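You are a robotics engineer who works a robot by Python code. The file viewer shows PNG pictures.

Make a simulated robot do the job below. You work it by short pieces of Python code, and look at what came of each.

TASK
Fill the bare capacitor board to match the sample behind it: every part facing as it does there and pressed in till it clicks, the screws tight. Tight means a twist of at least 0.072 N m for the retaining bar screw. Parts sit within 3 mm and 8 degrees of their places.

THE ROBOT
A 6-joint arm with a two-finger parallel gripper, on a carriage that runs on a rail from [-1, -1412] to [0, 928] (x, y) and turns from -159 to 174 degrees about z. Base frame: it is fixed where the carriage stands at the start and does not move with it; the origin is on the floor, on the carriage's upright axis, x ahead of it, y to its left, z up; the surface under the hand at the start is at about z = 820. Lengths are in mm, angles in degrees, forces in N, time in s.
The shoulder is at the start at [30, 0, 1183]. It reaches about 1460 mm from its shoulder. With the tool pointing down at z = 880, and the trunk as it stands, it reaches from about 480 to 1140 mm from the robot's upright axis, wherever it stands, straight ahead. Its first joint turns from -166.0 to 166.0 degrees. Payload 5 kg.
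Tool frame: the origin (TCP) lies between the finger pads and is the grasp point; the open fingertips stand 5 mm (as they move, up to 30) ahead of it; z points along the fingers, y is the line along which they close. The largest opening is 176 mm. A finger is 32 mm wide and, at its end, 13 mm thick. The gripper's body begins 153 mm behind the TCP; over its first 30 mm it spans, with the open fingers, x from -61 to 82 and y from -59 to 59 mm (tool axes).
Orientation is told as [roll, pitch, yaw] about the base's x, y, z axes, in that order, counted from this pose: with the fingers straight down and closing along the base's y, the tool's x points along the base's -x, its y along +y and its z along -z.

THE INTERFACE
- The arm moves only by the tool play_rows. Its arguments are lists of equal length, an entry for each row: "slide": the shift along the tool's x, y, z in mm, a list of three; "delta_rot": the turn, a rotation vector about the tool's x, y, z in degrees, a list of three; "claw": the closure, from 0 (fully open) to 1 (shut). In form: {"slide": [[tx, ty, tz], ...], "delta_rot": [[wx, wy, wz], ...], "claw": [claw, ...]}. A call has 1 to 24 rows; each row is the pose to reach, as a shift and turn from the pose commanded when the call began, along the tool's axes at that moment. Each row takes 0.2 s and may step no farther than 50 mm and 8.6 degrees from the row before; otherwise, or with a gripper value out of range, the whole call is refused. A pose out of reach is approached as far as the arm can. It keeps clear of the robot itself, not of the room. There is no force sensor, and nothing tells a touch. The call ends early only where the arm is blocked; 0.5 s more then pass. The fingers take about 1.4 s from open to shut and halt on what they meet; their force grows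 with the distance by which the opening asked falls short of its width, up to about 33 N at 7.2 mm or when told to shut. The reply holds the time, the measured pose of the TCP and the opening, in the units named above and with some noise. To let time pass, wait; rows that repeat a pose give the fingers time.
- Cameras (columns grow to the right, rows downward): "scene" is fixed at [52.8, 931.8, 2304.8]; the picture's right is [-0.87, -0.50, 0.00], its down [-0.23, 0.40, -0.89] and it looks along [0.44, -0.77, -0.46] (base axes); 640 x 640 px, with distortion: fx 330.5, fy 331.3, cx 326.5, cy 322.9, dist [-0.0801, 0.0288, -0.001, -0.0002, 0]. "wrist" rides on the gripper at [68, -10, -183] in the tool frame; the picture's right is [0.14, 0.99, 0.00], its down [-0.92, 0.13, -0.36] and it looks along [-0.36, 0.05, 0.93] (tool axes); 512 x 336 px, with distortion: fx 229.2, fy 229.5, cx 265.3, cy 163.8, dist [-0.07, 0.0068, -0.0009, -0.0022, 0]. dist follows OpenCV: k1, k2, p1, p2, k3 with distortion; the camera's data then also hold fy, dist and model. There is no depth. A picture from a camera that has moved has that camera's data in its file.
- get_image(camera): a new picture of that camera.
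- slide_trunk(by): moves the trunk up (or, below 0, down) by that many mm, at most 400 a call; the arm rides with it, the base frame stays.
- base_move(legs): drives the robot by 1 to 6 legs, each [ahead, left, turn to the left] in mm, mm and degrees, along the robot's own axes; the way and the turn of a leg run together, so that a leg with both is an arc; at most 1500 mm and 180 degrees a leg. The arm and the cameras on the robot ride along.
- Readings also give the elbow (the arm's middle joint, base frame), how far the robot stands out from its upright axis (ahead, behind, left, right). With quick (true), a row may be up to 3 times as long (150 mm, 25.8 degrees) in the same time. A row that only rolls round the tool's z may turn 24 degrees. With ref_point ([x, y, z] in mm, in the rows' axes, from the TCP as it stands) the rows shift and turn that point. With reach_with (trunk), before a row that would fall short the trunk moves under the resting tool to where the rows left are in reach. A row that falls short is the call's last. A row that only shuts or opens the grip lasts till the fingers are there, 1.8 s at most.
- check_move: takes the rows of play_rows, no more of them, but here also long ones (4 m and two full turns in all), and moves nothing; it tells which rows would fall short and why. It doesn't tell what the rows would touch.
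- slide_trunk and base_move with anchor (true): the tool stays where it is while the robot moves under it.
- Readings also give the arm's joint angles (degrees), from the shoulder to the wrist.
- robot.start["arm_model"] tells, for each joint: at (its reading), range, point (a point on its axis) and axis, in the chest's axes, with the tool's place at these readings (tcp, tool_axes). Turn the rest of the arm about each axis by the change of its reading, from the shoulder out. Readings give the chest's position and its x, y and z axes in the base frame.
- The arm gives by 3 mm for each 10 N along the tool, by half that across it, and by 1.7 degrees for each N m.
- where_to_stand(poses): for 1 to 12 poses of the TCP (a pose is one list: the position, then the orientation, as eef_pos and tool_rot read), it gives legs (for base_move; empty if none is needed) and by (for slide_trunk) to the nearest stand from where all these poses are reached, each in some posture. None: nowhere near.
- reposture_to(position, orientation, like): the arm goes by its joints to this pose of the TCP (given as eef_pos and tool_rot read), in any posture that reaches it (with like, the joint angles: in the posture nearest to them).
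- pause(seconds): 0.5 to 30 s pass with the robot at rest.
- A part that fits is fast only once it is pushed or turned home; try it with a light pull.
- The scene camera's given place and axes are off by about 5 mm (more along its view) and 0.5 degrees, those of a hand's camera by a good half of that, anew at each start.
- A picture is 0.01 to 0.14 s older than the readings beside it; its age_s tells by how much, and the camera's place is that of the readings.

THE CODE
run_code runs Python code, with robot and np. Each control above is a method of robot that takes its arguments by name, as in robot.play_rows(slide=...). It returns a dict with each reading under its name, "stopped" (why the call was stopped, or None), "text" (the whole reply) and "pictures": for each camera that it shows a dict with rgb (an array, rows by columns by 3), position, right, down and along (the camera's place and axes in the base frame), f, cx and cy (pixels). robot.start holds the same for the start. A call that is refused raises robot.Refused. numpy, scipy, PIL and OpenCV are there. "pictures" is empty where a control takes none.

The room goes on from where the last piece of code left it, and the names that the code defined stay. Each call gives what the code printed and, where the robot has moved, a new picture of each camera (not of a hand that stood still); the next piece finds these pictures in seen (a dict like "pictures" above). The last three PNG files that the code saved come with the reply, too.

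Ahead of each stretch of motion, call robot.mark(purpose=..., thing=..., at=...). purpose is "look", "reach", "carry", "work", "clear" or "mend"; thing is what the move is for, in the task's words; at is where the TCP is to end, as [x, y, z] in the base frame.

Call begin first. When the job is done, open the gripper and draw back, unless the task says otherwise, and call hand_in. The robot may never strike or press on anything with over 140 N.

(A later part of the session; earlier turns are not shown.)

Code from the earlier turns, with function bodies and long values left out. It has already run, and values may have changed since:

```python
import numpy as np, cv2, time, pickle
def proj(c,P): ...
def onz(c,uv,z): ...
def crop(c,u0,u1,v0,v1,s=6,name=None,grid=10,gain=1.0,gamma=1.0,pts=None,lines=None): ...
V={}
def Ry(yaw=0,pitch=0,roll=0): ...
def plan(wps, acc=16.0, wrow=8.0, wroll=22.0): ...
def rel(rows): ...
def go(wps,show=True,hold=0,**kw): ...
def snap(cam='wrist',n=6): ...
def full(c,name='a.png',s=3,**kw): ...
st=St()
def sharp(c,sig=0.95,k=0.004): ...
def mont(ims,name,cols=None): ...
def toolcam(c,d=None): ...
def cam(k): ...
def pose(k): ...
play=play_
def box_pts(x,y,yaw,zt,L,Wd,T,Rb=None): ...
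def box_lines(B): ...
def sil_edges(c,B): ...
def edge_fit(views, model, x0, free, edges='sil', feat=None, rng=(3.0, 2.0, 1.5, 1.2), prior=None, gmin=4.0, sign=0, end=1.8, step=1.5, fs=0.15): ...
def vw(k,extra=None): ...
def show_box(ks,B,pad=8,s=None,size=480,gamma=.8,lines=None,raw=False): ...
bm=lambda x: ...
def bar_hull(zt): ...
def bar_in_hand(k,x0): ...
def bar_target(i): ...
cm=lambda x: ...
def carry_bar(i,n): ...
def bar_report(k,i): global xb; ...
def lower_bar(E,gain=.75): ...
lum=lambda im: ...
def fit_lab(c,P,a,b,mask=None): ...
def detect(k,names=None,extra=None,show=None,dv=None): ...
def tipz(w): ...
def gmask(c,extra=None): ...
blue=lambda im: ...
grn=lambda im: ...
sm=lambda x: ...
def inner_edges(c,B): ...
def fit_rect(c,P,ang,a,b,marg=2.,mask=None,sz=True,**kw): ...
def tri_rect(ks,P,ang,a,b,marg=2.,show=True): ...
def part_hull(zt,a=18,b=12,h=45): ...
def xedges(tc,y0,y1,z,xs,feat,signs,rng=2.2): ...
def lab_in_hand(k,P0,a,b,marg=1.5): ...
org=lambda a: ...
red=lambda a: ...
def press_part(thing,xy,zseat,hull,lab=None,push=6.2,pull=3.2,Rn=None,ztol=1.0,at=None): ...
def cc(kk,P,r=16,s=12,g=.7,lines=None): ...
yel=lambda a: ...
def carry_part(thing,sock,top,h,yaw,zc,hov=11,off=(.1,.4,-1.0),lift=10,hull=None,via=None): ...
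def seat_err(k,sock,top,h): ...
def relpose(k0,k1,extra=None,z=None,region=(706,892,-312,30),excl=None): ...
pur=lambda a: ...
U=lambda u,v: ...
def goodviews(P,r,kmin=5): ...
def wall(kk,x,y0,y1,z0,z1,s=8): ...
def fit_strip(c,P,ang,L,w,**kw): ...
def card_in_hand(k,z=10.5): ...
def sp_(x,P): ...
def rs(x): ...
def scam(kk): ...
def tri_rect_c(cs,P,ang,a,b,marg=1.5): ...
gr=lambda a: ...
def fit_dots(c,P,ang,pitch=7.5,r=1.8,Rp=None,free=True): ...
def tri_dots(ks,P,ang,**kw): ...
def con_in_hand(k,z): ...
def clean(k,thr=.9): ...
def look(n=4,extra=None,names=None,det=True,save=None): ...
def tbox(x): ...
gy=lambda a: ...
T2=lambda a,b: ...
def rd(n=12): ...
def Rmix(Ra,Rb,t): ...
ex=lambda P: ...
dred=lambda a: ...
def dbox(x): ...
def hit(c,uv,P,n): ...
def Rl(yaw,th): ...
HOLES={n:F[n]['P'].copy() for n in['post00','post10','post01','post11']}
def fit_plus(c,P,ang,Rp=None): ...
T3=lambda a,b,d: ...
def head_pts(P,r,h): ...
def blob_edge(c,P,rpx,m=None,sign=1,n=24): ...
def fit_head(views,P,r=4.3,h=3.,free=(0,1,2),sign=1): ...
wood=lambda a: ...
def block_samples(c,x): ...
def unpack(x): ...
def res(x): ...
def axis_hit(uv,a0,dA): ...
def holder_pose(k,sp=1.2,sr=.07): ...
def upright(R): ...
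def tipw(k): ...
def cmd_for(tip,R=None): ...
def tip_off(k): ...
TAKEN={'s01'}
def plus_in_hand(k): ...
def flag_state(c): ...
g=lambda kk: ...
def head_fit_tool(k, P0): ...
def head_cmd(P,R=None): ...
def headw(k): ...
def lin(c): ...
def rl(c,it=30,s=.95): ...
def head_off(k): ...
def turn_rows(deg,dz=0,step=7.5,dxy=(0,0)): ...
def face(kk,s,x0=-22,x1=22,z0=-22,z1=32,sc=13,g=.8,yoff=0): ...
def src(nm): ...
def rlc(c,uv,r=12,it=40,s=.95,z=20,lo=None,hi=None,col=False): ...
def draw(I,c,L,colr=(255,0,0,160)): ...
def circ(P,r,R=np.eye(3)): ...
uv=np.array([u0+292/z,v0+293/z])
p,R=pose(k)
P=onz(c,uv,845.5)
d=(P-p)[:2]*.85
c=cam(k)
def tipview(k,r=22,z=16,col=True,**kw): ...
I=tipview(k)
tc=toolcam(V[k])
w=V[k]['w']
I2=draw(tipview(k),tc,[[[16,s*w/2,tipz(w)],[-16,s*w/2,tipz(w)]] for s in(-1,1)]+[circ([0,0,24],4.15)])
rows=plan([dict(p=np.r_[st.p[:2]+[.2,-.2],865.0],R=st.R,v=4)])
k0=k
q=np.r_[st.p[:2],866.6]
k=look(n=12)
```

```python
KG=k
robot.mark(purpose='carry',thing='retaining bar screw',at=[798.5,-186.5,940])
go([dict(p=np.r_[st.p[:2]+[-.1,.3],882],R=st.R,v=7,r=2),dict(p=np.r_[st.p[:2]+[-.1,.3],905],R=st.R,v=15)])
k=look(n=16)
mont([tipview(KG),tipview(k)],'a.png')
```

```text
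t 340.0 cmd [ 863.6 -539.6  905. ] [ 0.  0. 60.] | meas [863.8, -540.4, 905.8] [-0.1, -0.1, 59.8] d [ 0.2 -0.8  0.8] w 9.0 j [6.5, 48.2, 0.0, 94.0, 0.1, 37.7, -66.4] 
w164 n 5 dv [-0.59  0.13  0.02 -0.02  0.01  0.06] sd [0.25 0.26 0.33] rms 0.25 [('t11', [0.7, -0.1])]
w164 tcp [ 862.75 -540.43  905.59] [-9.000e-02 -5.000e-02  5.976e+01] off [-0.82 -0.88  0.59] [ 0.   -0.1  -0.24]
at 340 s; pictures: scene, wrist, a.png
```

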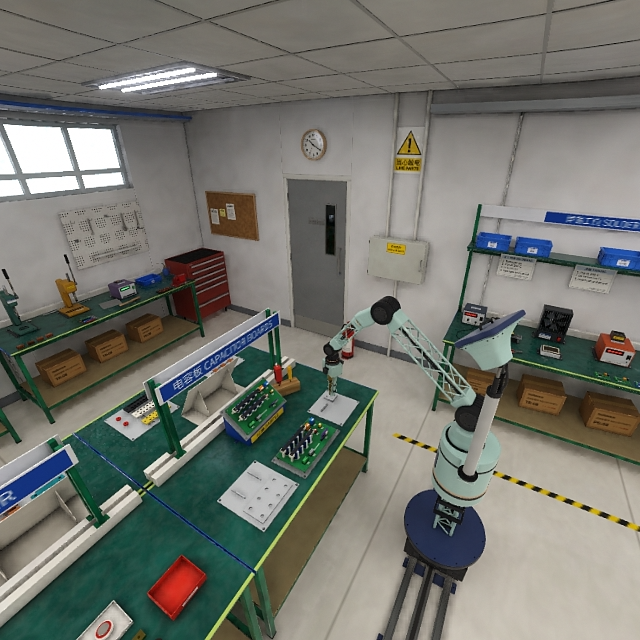

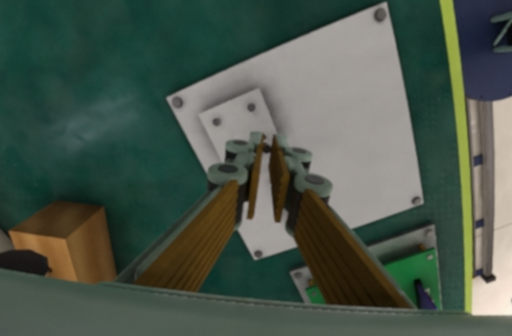

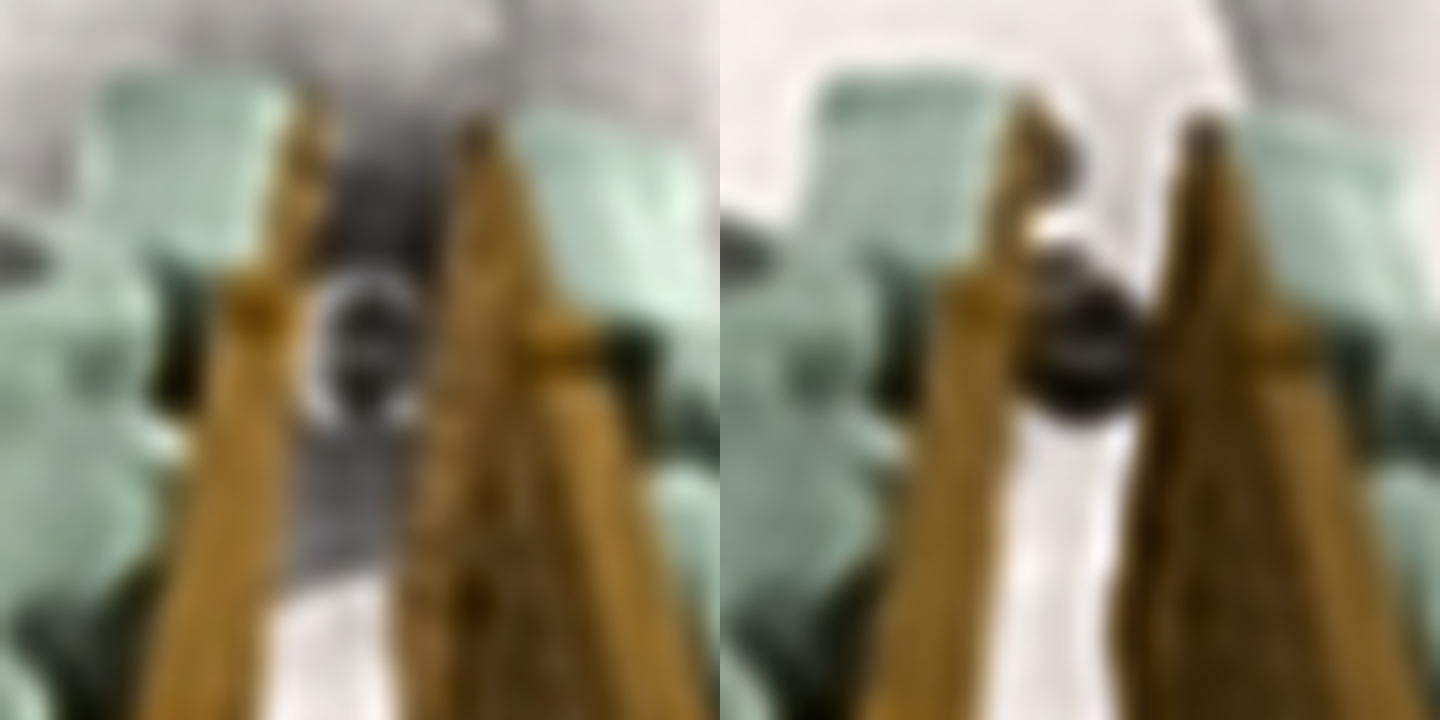

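```python
TAKEN.add('s01') if isinstance(TAKEN,set) else TAKEN.append('s01')
V[k]['rgb']=snap(n=40)['rgb']; tc=toolcam(V[k])
uv0=proj(tc,[0,0,25.])
I=rlc(tc,uv0,r=12,z=30,col=True,it=60); I1=rlc(tc,uv0,r=12,z=30,col=True,it=60)
draw(I1,tc,[circ([0,0,26.],4.5),circ([0,0,22.],4.5),circ([0,0,38.],2),circ([0,0,42.],2)])
mont([I,I1],'a.png'); print(uv0,proj(tc,[0,0,1e5]))
sc=snap('scene',n=12); p,R=pose(k); u,v=proj(sc,p); crop(sharp(sc,.6,.02),u-16,u+16,v-16,v+16,s=24,grid=0,name='b.png')
```

```text
[266.02334295 148.98996321] [264.86271522  75.41556062]
at 340 s; pictures: a.png, b.png
```

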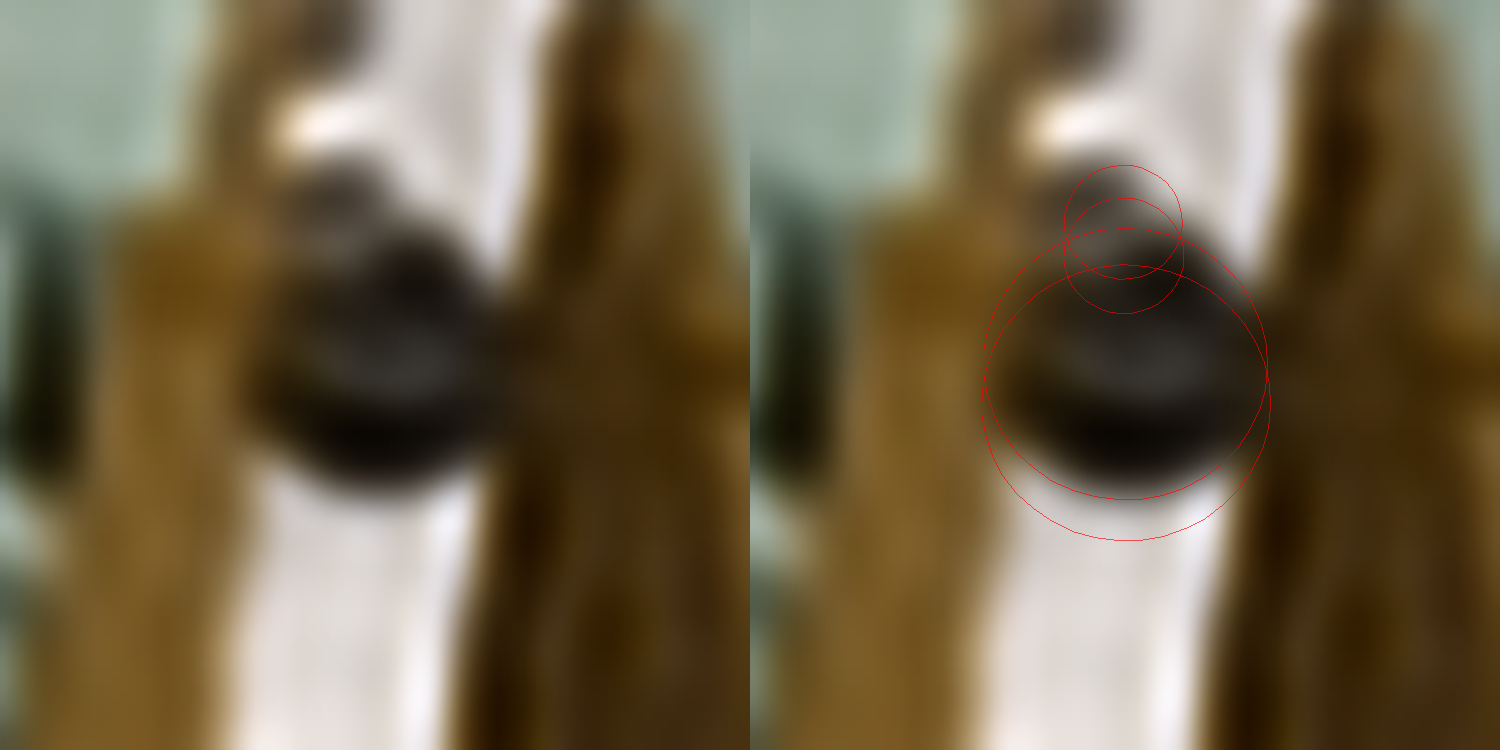

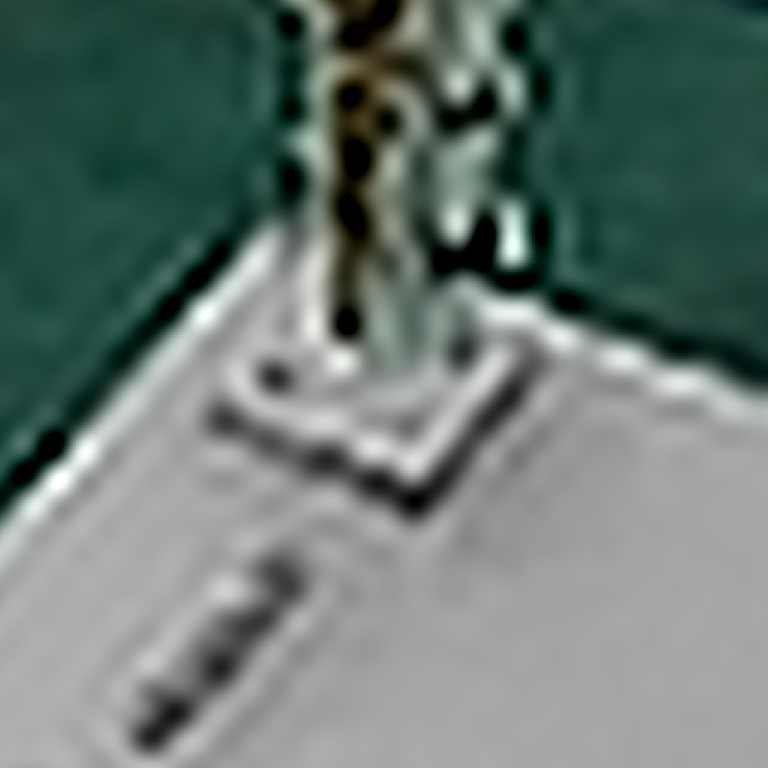

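```python
print(HOLES)
KH=k
HO=np.array(HOLES['post00'][:2]) if isinstance(HOLES,dict) else None
RT=Ry(146)
rows=plan([dict(p=np.array([850,-470,962.]),R=Ry(78),r=60),dict(p=np.r_[HO+[4,-25],970],R=Ry(140),r=25),dict(p=np.r_[HO,960],R=RT,v=14)])
print(len(rows),robot.check_move(**rel(rows))['text'])
play(rows)
k=look(n=24); c=cam(k); full(sharp(c,.9,.02),'a.png')
tc=toolcam(V[k]); I=rlc(tc,uv0,r=16,z=24,col=True,it=50); I1=rlc(tc,uv0,r=16,z=24,col=True,it=50)
draw(I1,tc,[circ([0,0,26.],4.5),circ([0,0,42.],2)]); draw(I1,c,[circ(np.r_[HO,908.3],3)],(0,255,0,200))
mont([I,I1],'b.png')
```

```text
{'post00': array([ 798.51631405, -186.50193811,  902.45837467]), 'post10': array([ 854.52943933, -186.51137321,  902.44533486]), 'post01': array([798.77626002,   5.41789648, 902.38481561]), 'post11': array([854.73010691,   5.43433868, 902.46897658])}
15 every row is in reach
t 343.5 cmd [ 798.5 -186.5  960. ] [  0.   0. 146.] | meas [799.7, -187.0, 961.1] [-0.2, 0.0, 145.8] d [ 1.2 -0.5  1.1] w 9.0 j [-18.5, 43.0, 0.0, 97.4, 0.0, 39.4, -127.3] 
w165 n 6 dv [-0.14  0.51 -0.4   0.    0.01  0.02] sd [0.19 0.22 0.33] rms 0.15 []
w165 tcp [ 798.89 -187.45  960.97] [ -0.2    0.17 145.67] off [ 0.37 -0.95  0.97] [ 0.07 -0.25 -0.33]
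at 343 s; pictures: scene, wrist, a.png, b.png
```

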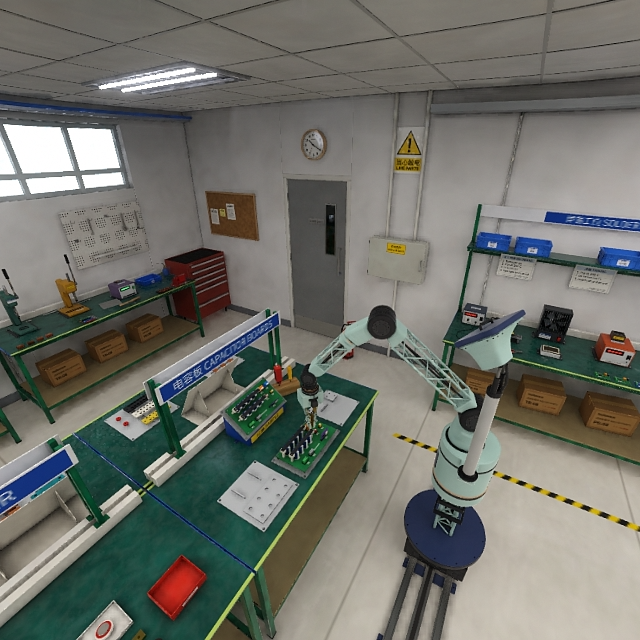

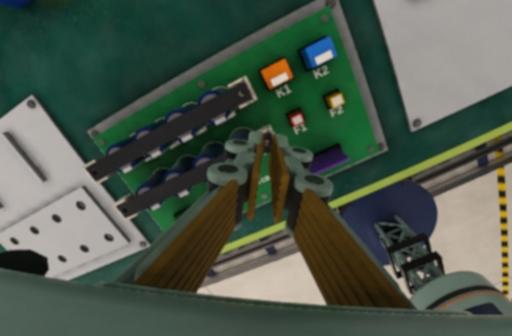

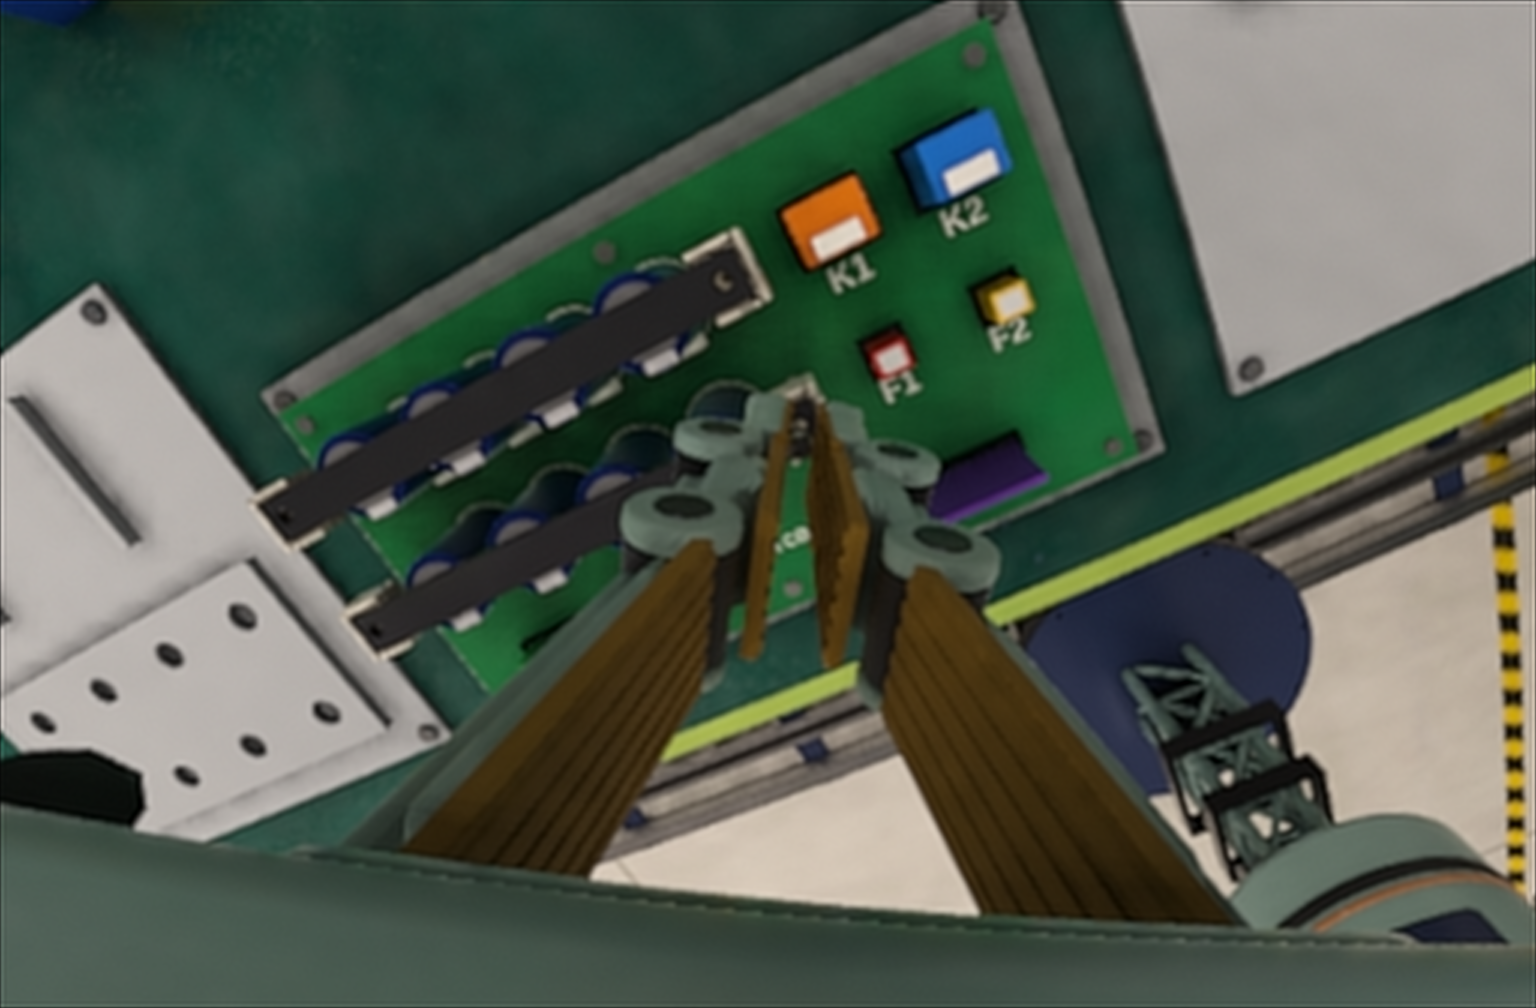

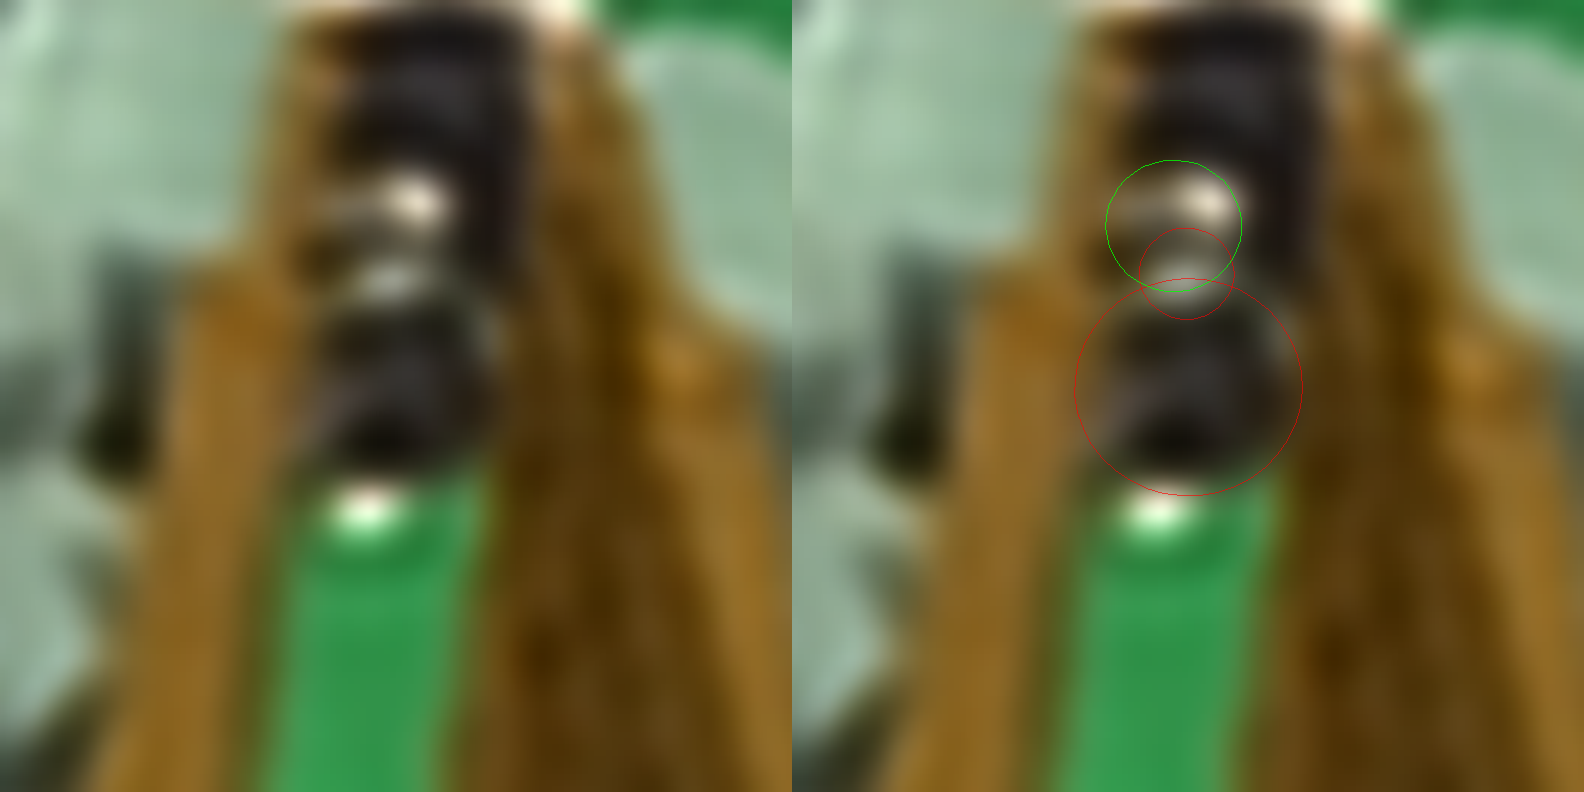

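```python
TP=np.array([1.0,-1.3,42.])
def tip_err(k,tgt,TP):
    p,R=pose(k); t=p+R@TP; e=t[:2]-np.array(tgt[:2]); print('  tip',np.round(t,2),'err',np.round(e,2)); return e,t
TG=np.array([798.5,-186.75])
e,t=tip_err(k,TG,TP)
go([dict(p=np.r_[st.p[:2]-.9*e,952.6],R=st.R,v=5)])
def scr_view(k,HO,TP,r=14,z=26,it=50):
    c=cam(k); tc=toolcam(V[k]); I=rlc(tc,uv0+[0,-3],r=r,z=z,col=True,it=it); I1=I.copy(); I1.org=I.org
    draw(I1,tc,[circ([TP[0]*.7,0,26.],4.5),circ(TP,2)]); draw(I1,c,[circ(np.r_[HO[:2]+[0,-.75],908.3],3),circ(np.r_[HO[:2],902.4],2.25)],(0,255,0,200)); return [I,I1]
k=look(n=24); e,t=tip_err(k,TG,TP); mont(scr_view(k,HO,TP),'a.png')
```

```text
tip [ 800.63 -186.89  918.97] err [ 2.13 -0.14]
t 344.2 cmd [ 796.6 -186.4  952.6] [  0.   0. 146.] | meas [797.2, -186.5, 951.9] [-0.1, 0.0, 145.8] d [ 0.6 -0.1 -0.7] w 9.0 j [-18.5, 43.5, 0.0, 97.7, 0.1, 38.7, -127.3] 
w166 n 6 dv [-0.43 -0.95 -0.33 -0.05  0.02 -0.  ] sd [0.18 0.2  0.33] rms 0.14 []
w166 tcp [ 797.11 -186.67  952.22] [-9.0000e-02  4.0000e-02  1.4565e+02] off [ 0.51 -0.3  -0.38] [ 0.06 -0.08 -0.35]
  tip [ 798.73 -186.12  910.22] err [0.23 0.63]
at 344 s; pictures: scene, wrist, a.png
```

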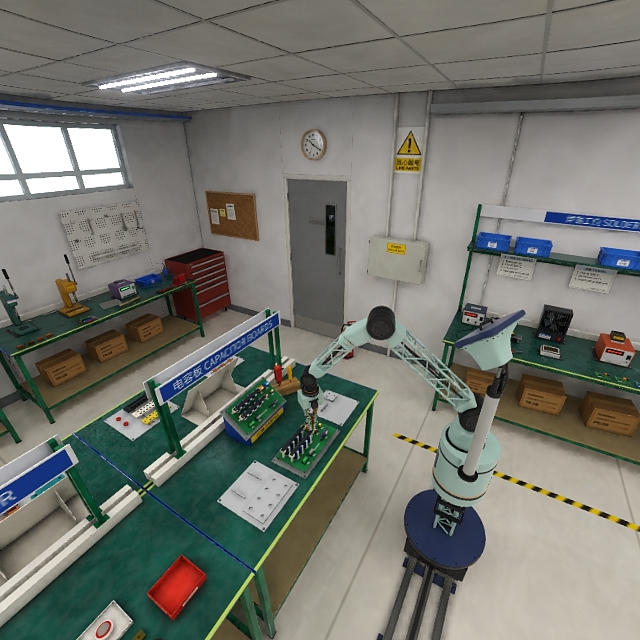

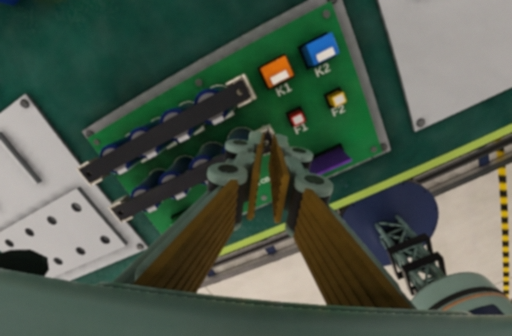

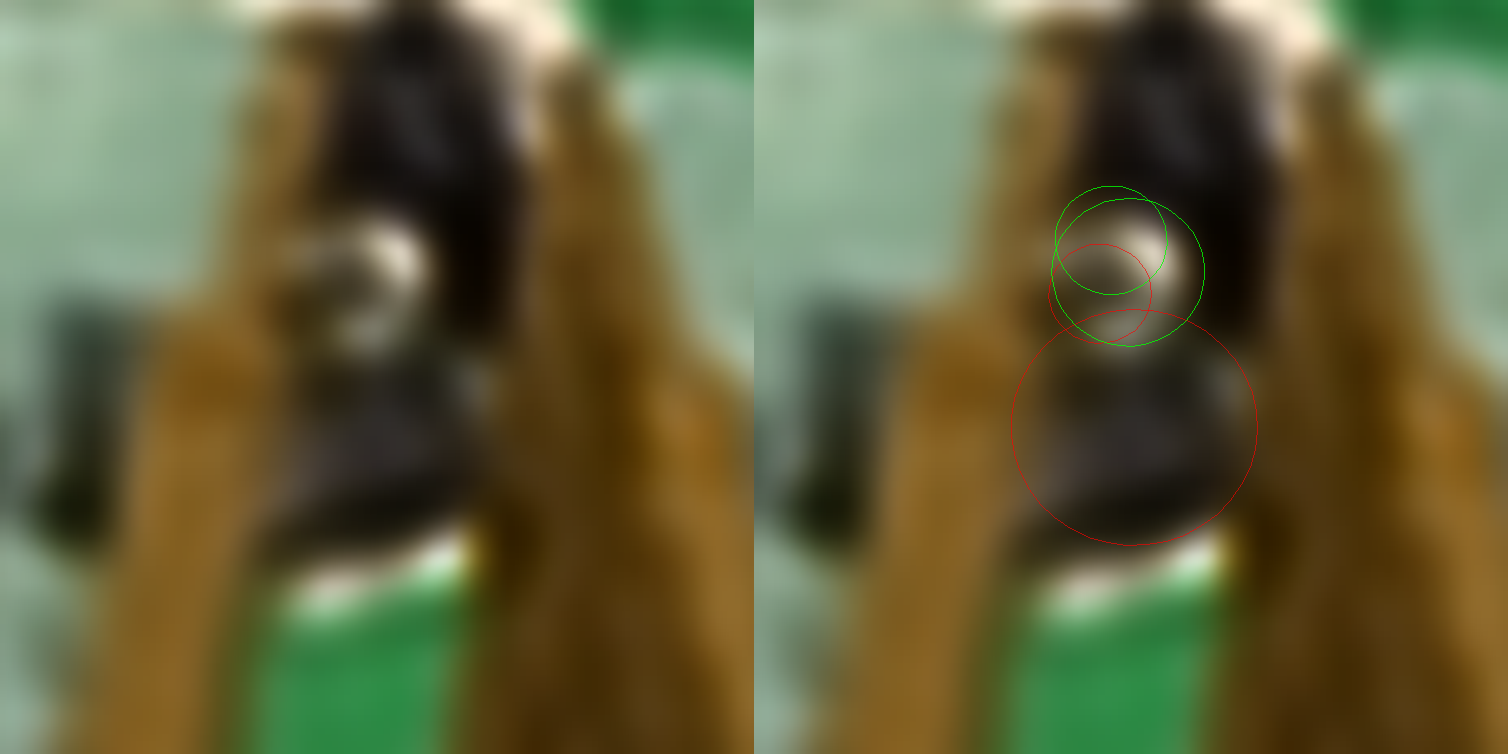

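```python
k0=k
q=st.p[:2]-e*1.1
go([dict(p=np.r_[q,950.6],R=st.R,v=2.5,r=.5),dict(p=np.r_[q,944.6],R=st.R,v=2.5)])
k=look(n=24); e,t=tip_err(k,TG,TP); mont(scr_view(k,HO,TP),'a.png')
```

```text
t 345.3 cmd [ 796.3 -187.1  944.6] [  0.   0. 146.] | meas [796.6, -186.7, 944.2] [-0.1, 0.0, 145.8] d [ 0.3  0.4 -0.4] w 9.0 j [-18.5, 43.8, 0.0, 98.1, 0.1, 37.9, -127.3] 
w167 n 6 dv [-0.15 -0.43 -0.08 -0.05  0.02 -0.02] sd [0.17 0.2  0.32] rms 0.16 []
w167 tcp [ 796.01 -187.35  944.8 ] [-1.7000e-01  1.0000e-02  1.4566e+02] off [-0.34 -0.29  0.2 ] [ 0.13 -0.1  -0.34]
  tip [ 797.64 -186.75  902.8 ] err [-0.86  0.  ]
at 345 s; pictures: scene, wrist, a.png
```

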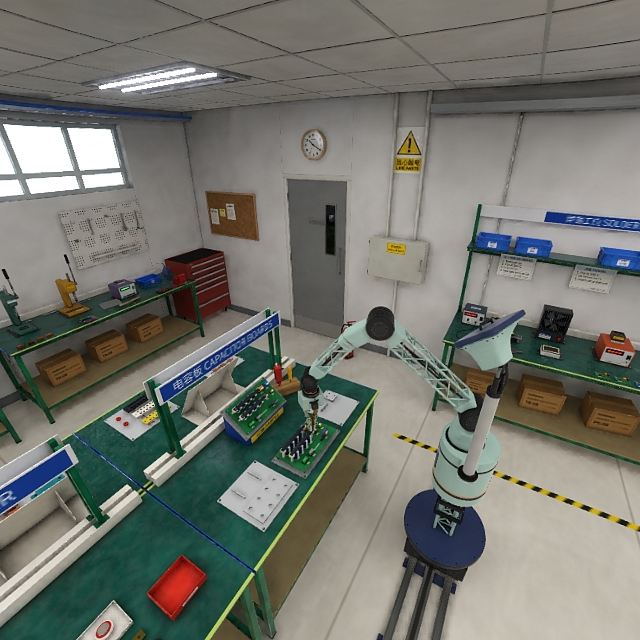

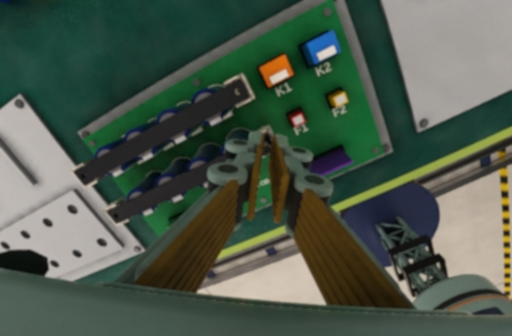

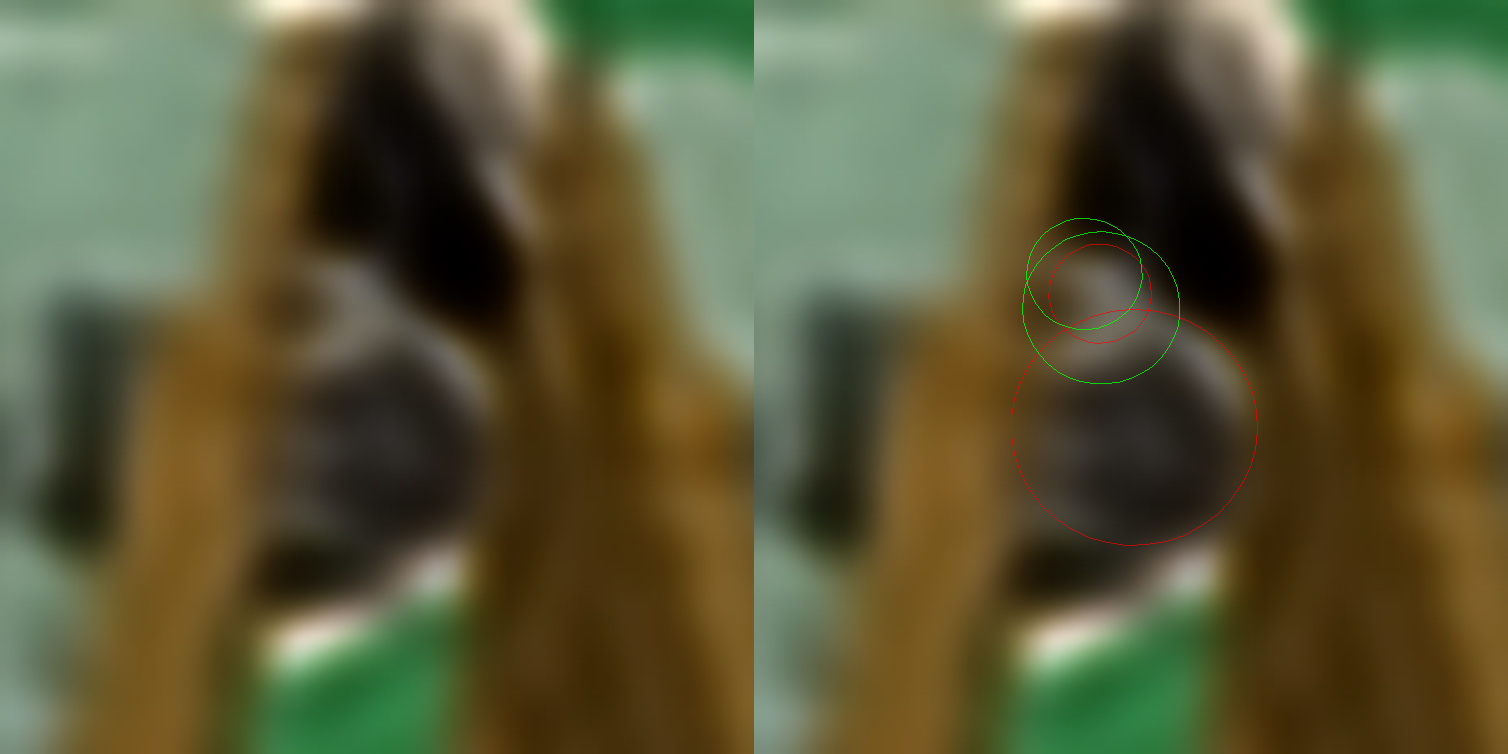

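```python
k0=k
q=st.p[:2]+[.8,.1]
go([dict(p=np.r_[q,944.4],R=st.R,v=2,r=.2),dict(p=np.r_[q,941.6],R=st.R,v=2)])
k=look(n=24); e,t=tip_err(k,TG,TP); mont(scr_view(k,HO,TP),'a.png')
```

```text
t 346.0 cmd [ 797.1 -187.   941.6] [  0.   0. 146.] | meas [798.3, -186.0, 941.4] [-0.1, 0.0, 145.8] d [ 1.2  1.  -0.2] w 9.0 j [-18.5, 44.1, 0.0, 98.0, 0.1, 37.8, -127.3] 
w168 n 6 dv [-0.91  0.03  1.16 -0.03  0.03 -0.03] sd [0.17 0.19 0.31] rms 0.16 []
w168 tcp [ 797.03 -186.65  940.7 ] [-1.7000e-01  1.0000e-01  1.4565e+02] off [-0.12  0.31 -0.9 ] [ 0.08 -0.18 -0.35]
  tip [ 798.72 -186.09  898.7 ] err [0.22 0.66]
at 346 s; pictures: scene, wrist, a.png
```

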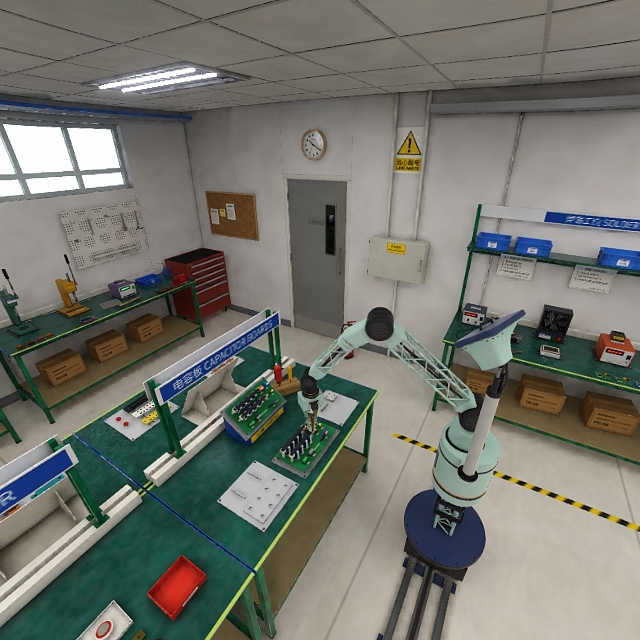

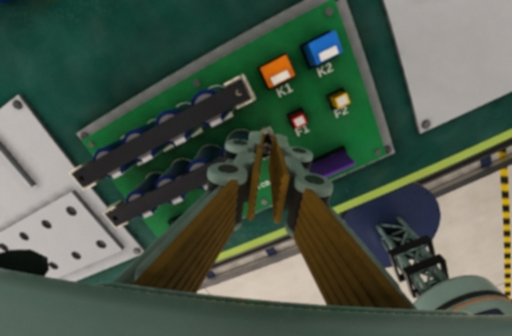

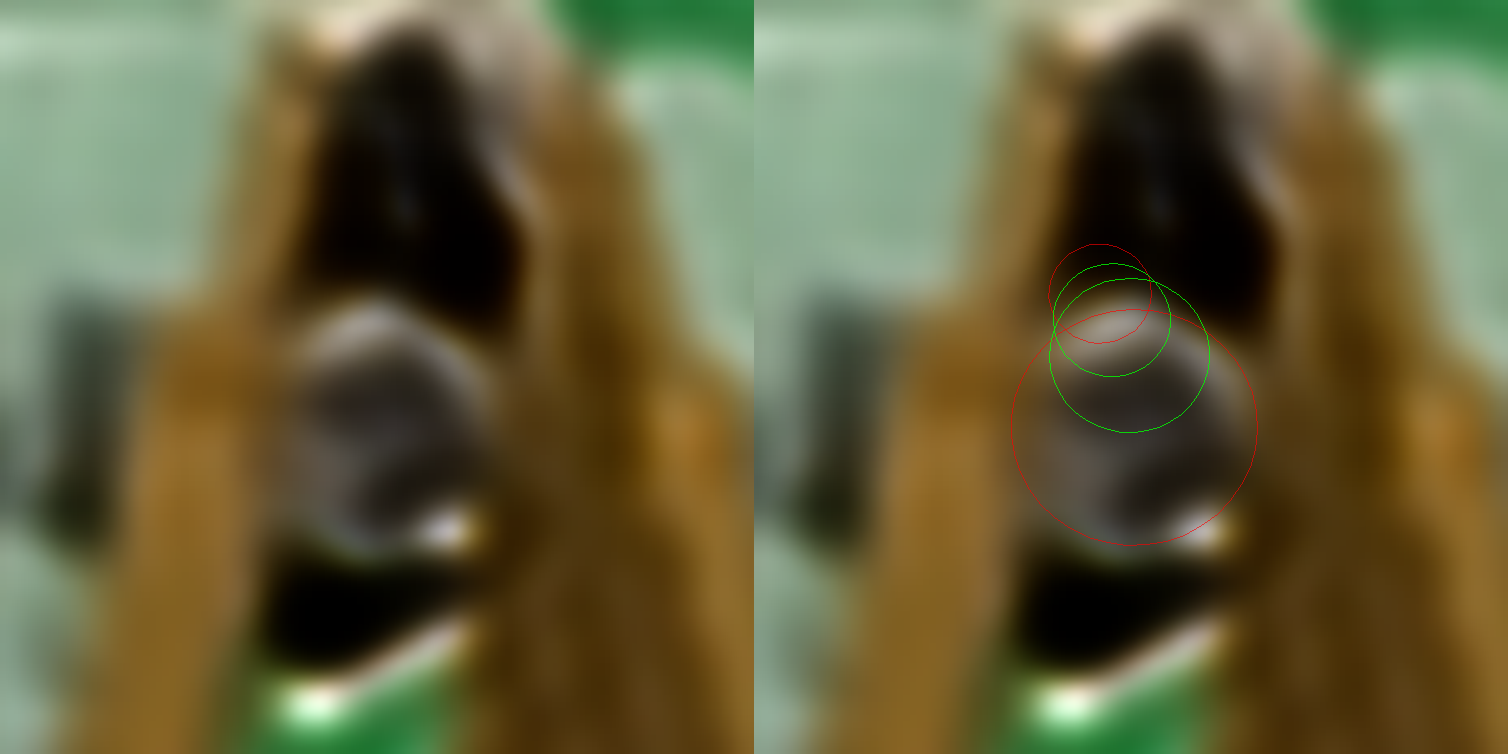

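```python
k0=k
q=st.p[:2]+[.3,-.1]
go([dict(p=np.r_[q,938.2],R=st.R,v=2)])
k=look(n=24); e,t=tip_err(k,TG,TP); mont(scr_view(k,HO,TP),'a.png')
relpose(k0,k)
```

```text
t 346.8 cmd [ 797.4 -187.1  938.2] [  0.   0. 146.] | meas [797.8, -187.3, 937.9] [-1.0, 0.3, 145.6] d [ 0.4 -0.2 -0.3] w 8.9 j [-18.4, 44.0, 0.0, 98.9, 0.6, 36.0, -127.8] 
w169 n 6 dv [-0.32  2.03  0.02  0.01  0.03  0.04] sd [0.17 0.19 0.3 ] rms 0.19 []
w169 tcp [ 797.79 -186.46  937.49] [ -1.16   0.38 145.65] off [ 0.35  0.61 -0.71] [ 0.75 -0.96 -0.35]
  tip [ 800.06 -185.41  895.53] err [1.56 1.34]
w168 -> w169 n 13420 motion [ 0.75  0.44 -3.88  0.55 -0.69  0.05]
at 347 s; pictures: scene, wrist, a.png
```

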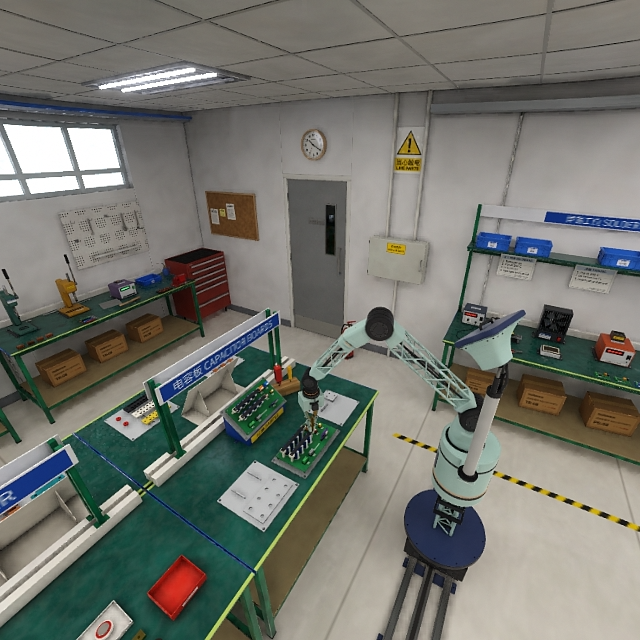

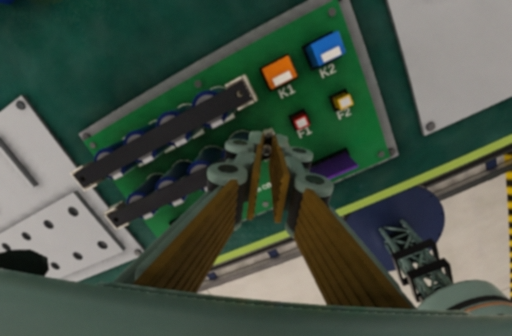

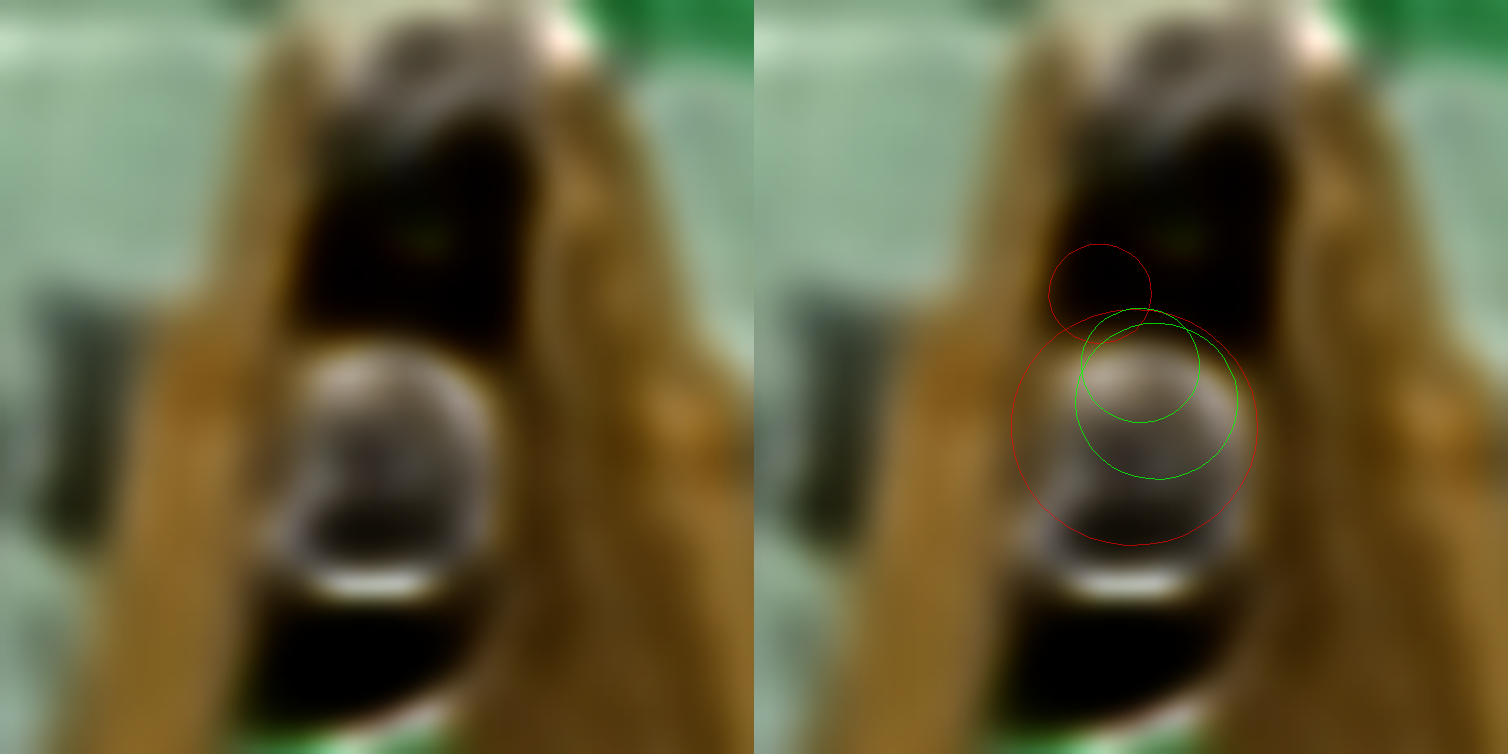

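```python
robot.mark(purpose='work',thing='retaining bar screw',at=[798.5,-186.5,937])
st.yaw=146.
def roll_rows(y1,step=23.,p=None,claw=None):
    n=int(np.ceil(abs(y1-st.yaw)/step)); p=st.p if p is None else p
    return [(np.array(p,float),Ry(st.yaw+(y1-st.yaw)*i/n),st.claw if claw is None else claw) for i in range(1,n+1)]
k0=k
q=np.array([798.3,-186.7,938.2])
rows=[(q,Ry(140),1.0)]; st.yaw=140.; rows+=roll_rows(26,p=q); st.yaw=26.
play(rows)
k=look(n=24); mont(scr_view(k,HO,TP),'a.png')
```

```text
t 348.8 cmd [ 798.3 -186.7  938.2] [ 0.  0. 26.] | meas [799.2, -186.3, 938.8] [0.4, 0.4, 25.7] d [0.9 0.4 0.6] w 8.9 j [-18.4, 44.6, 0.0, 97.4, 0.6, 38.4, -7.7] 
w170 n 10 dv [-0.12 -0.22 -0.42 -0.02 -0.01 -0.1 ] sd [0.15 0.16 0.22] rms 0.23 [('LV', [0.6, 0.5])]
w170 tcp [ 799.09 -186.25  937.64] [ 0.37  0.27 25.54] off [ 0.79  0.45 -0.56] [ 0.21  0.4  -0.46]
at 349 s; pictures: scene, wrist, a.png
```

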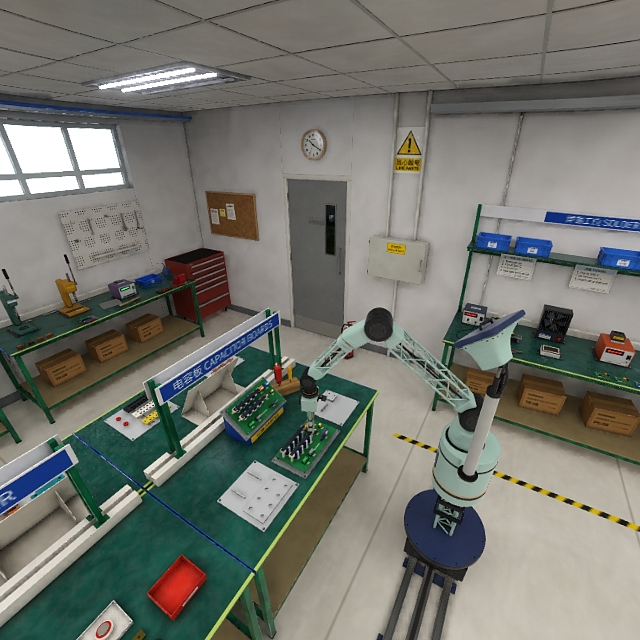

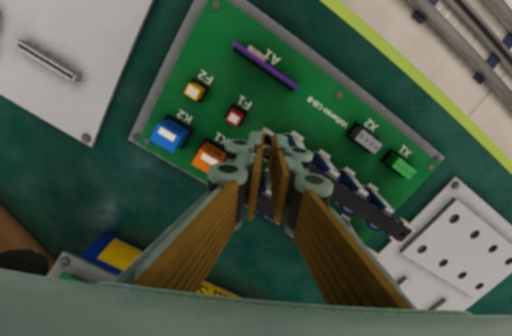

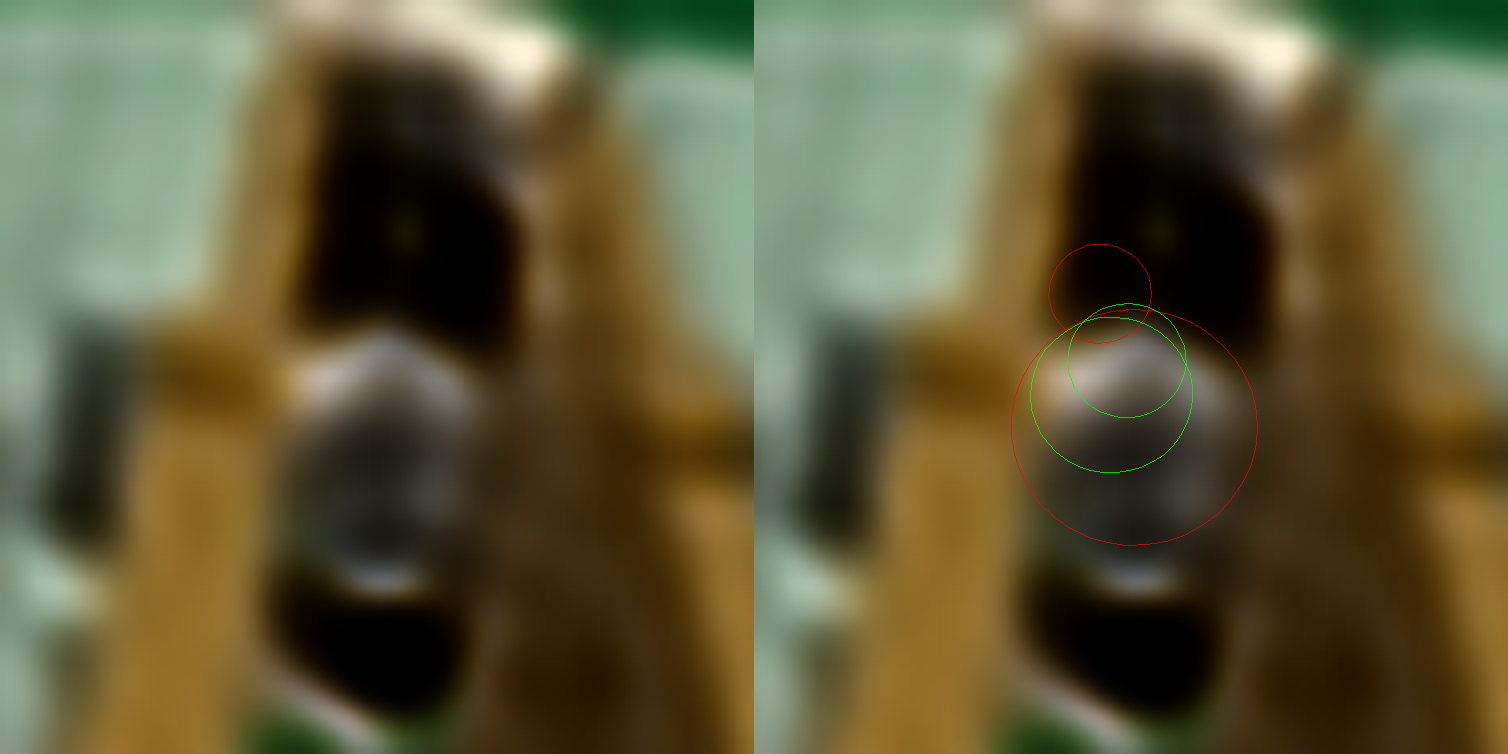

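```python
play(roll_rows(-149)); st.yaw=-149.
k=look(n=24); mont(scr_view(k,HO,TP),'a.png')
```

```text
t 351.2 cmd [ 798.3 -186.7  938.2] [   0.    0. -149.] | meas [798.8, -187.4, 939.6] [0.1, 0.1, -148.8] d [ 0.5 -0.7  1.4] w 8.0 j [-18.5, 44.4, 0.0, 97.9, -0.1, 37.7, 167.4] 
w171 n 6 dv [-0.8   0.78 -0.69 -0.    0.   -0.09] sd [0.17 0.21 0.25] rms 0.2 []
w171 tcp [ 798.41 -186.43  938.08] [ 6.0000e-02  3.0000e-02 -1.4907e+02] off [ 0.11  0.27 -0.12] [-0.04 -0.06 -0.07]
at 351 s; pictures: scene, wrist, a.png
```

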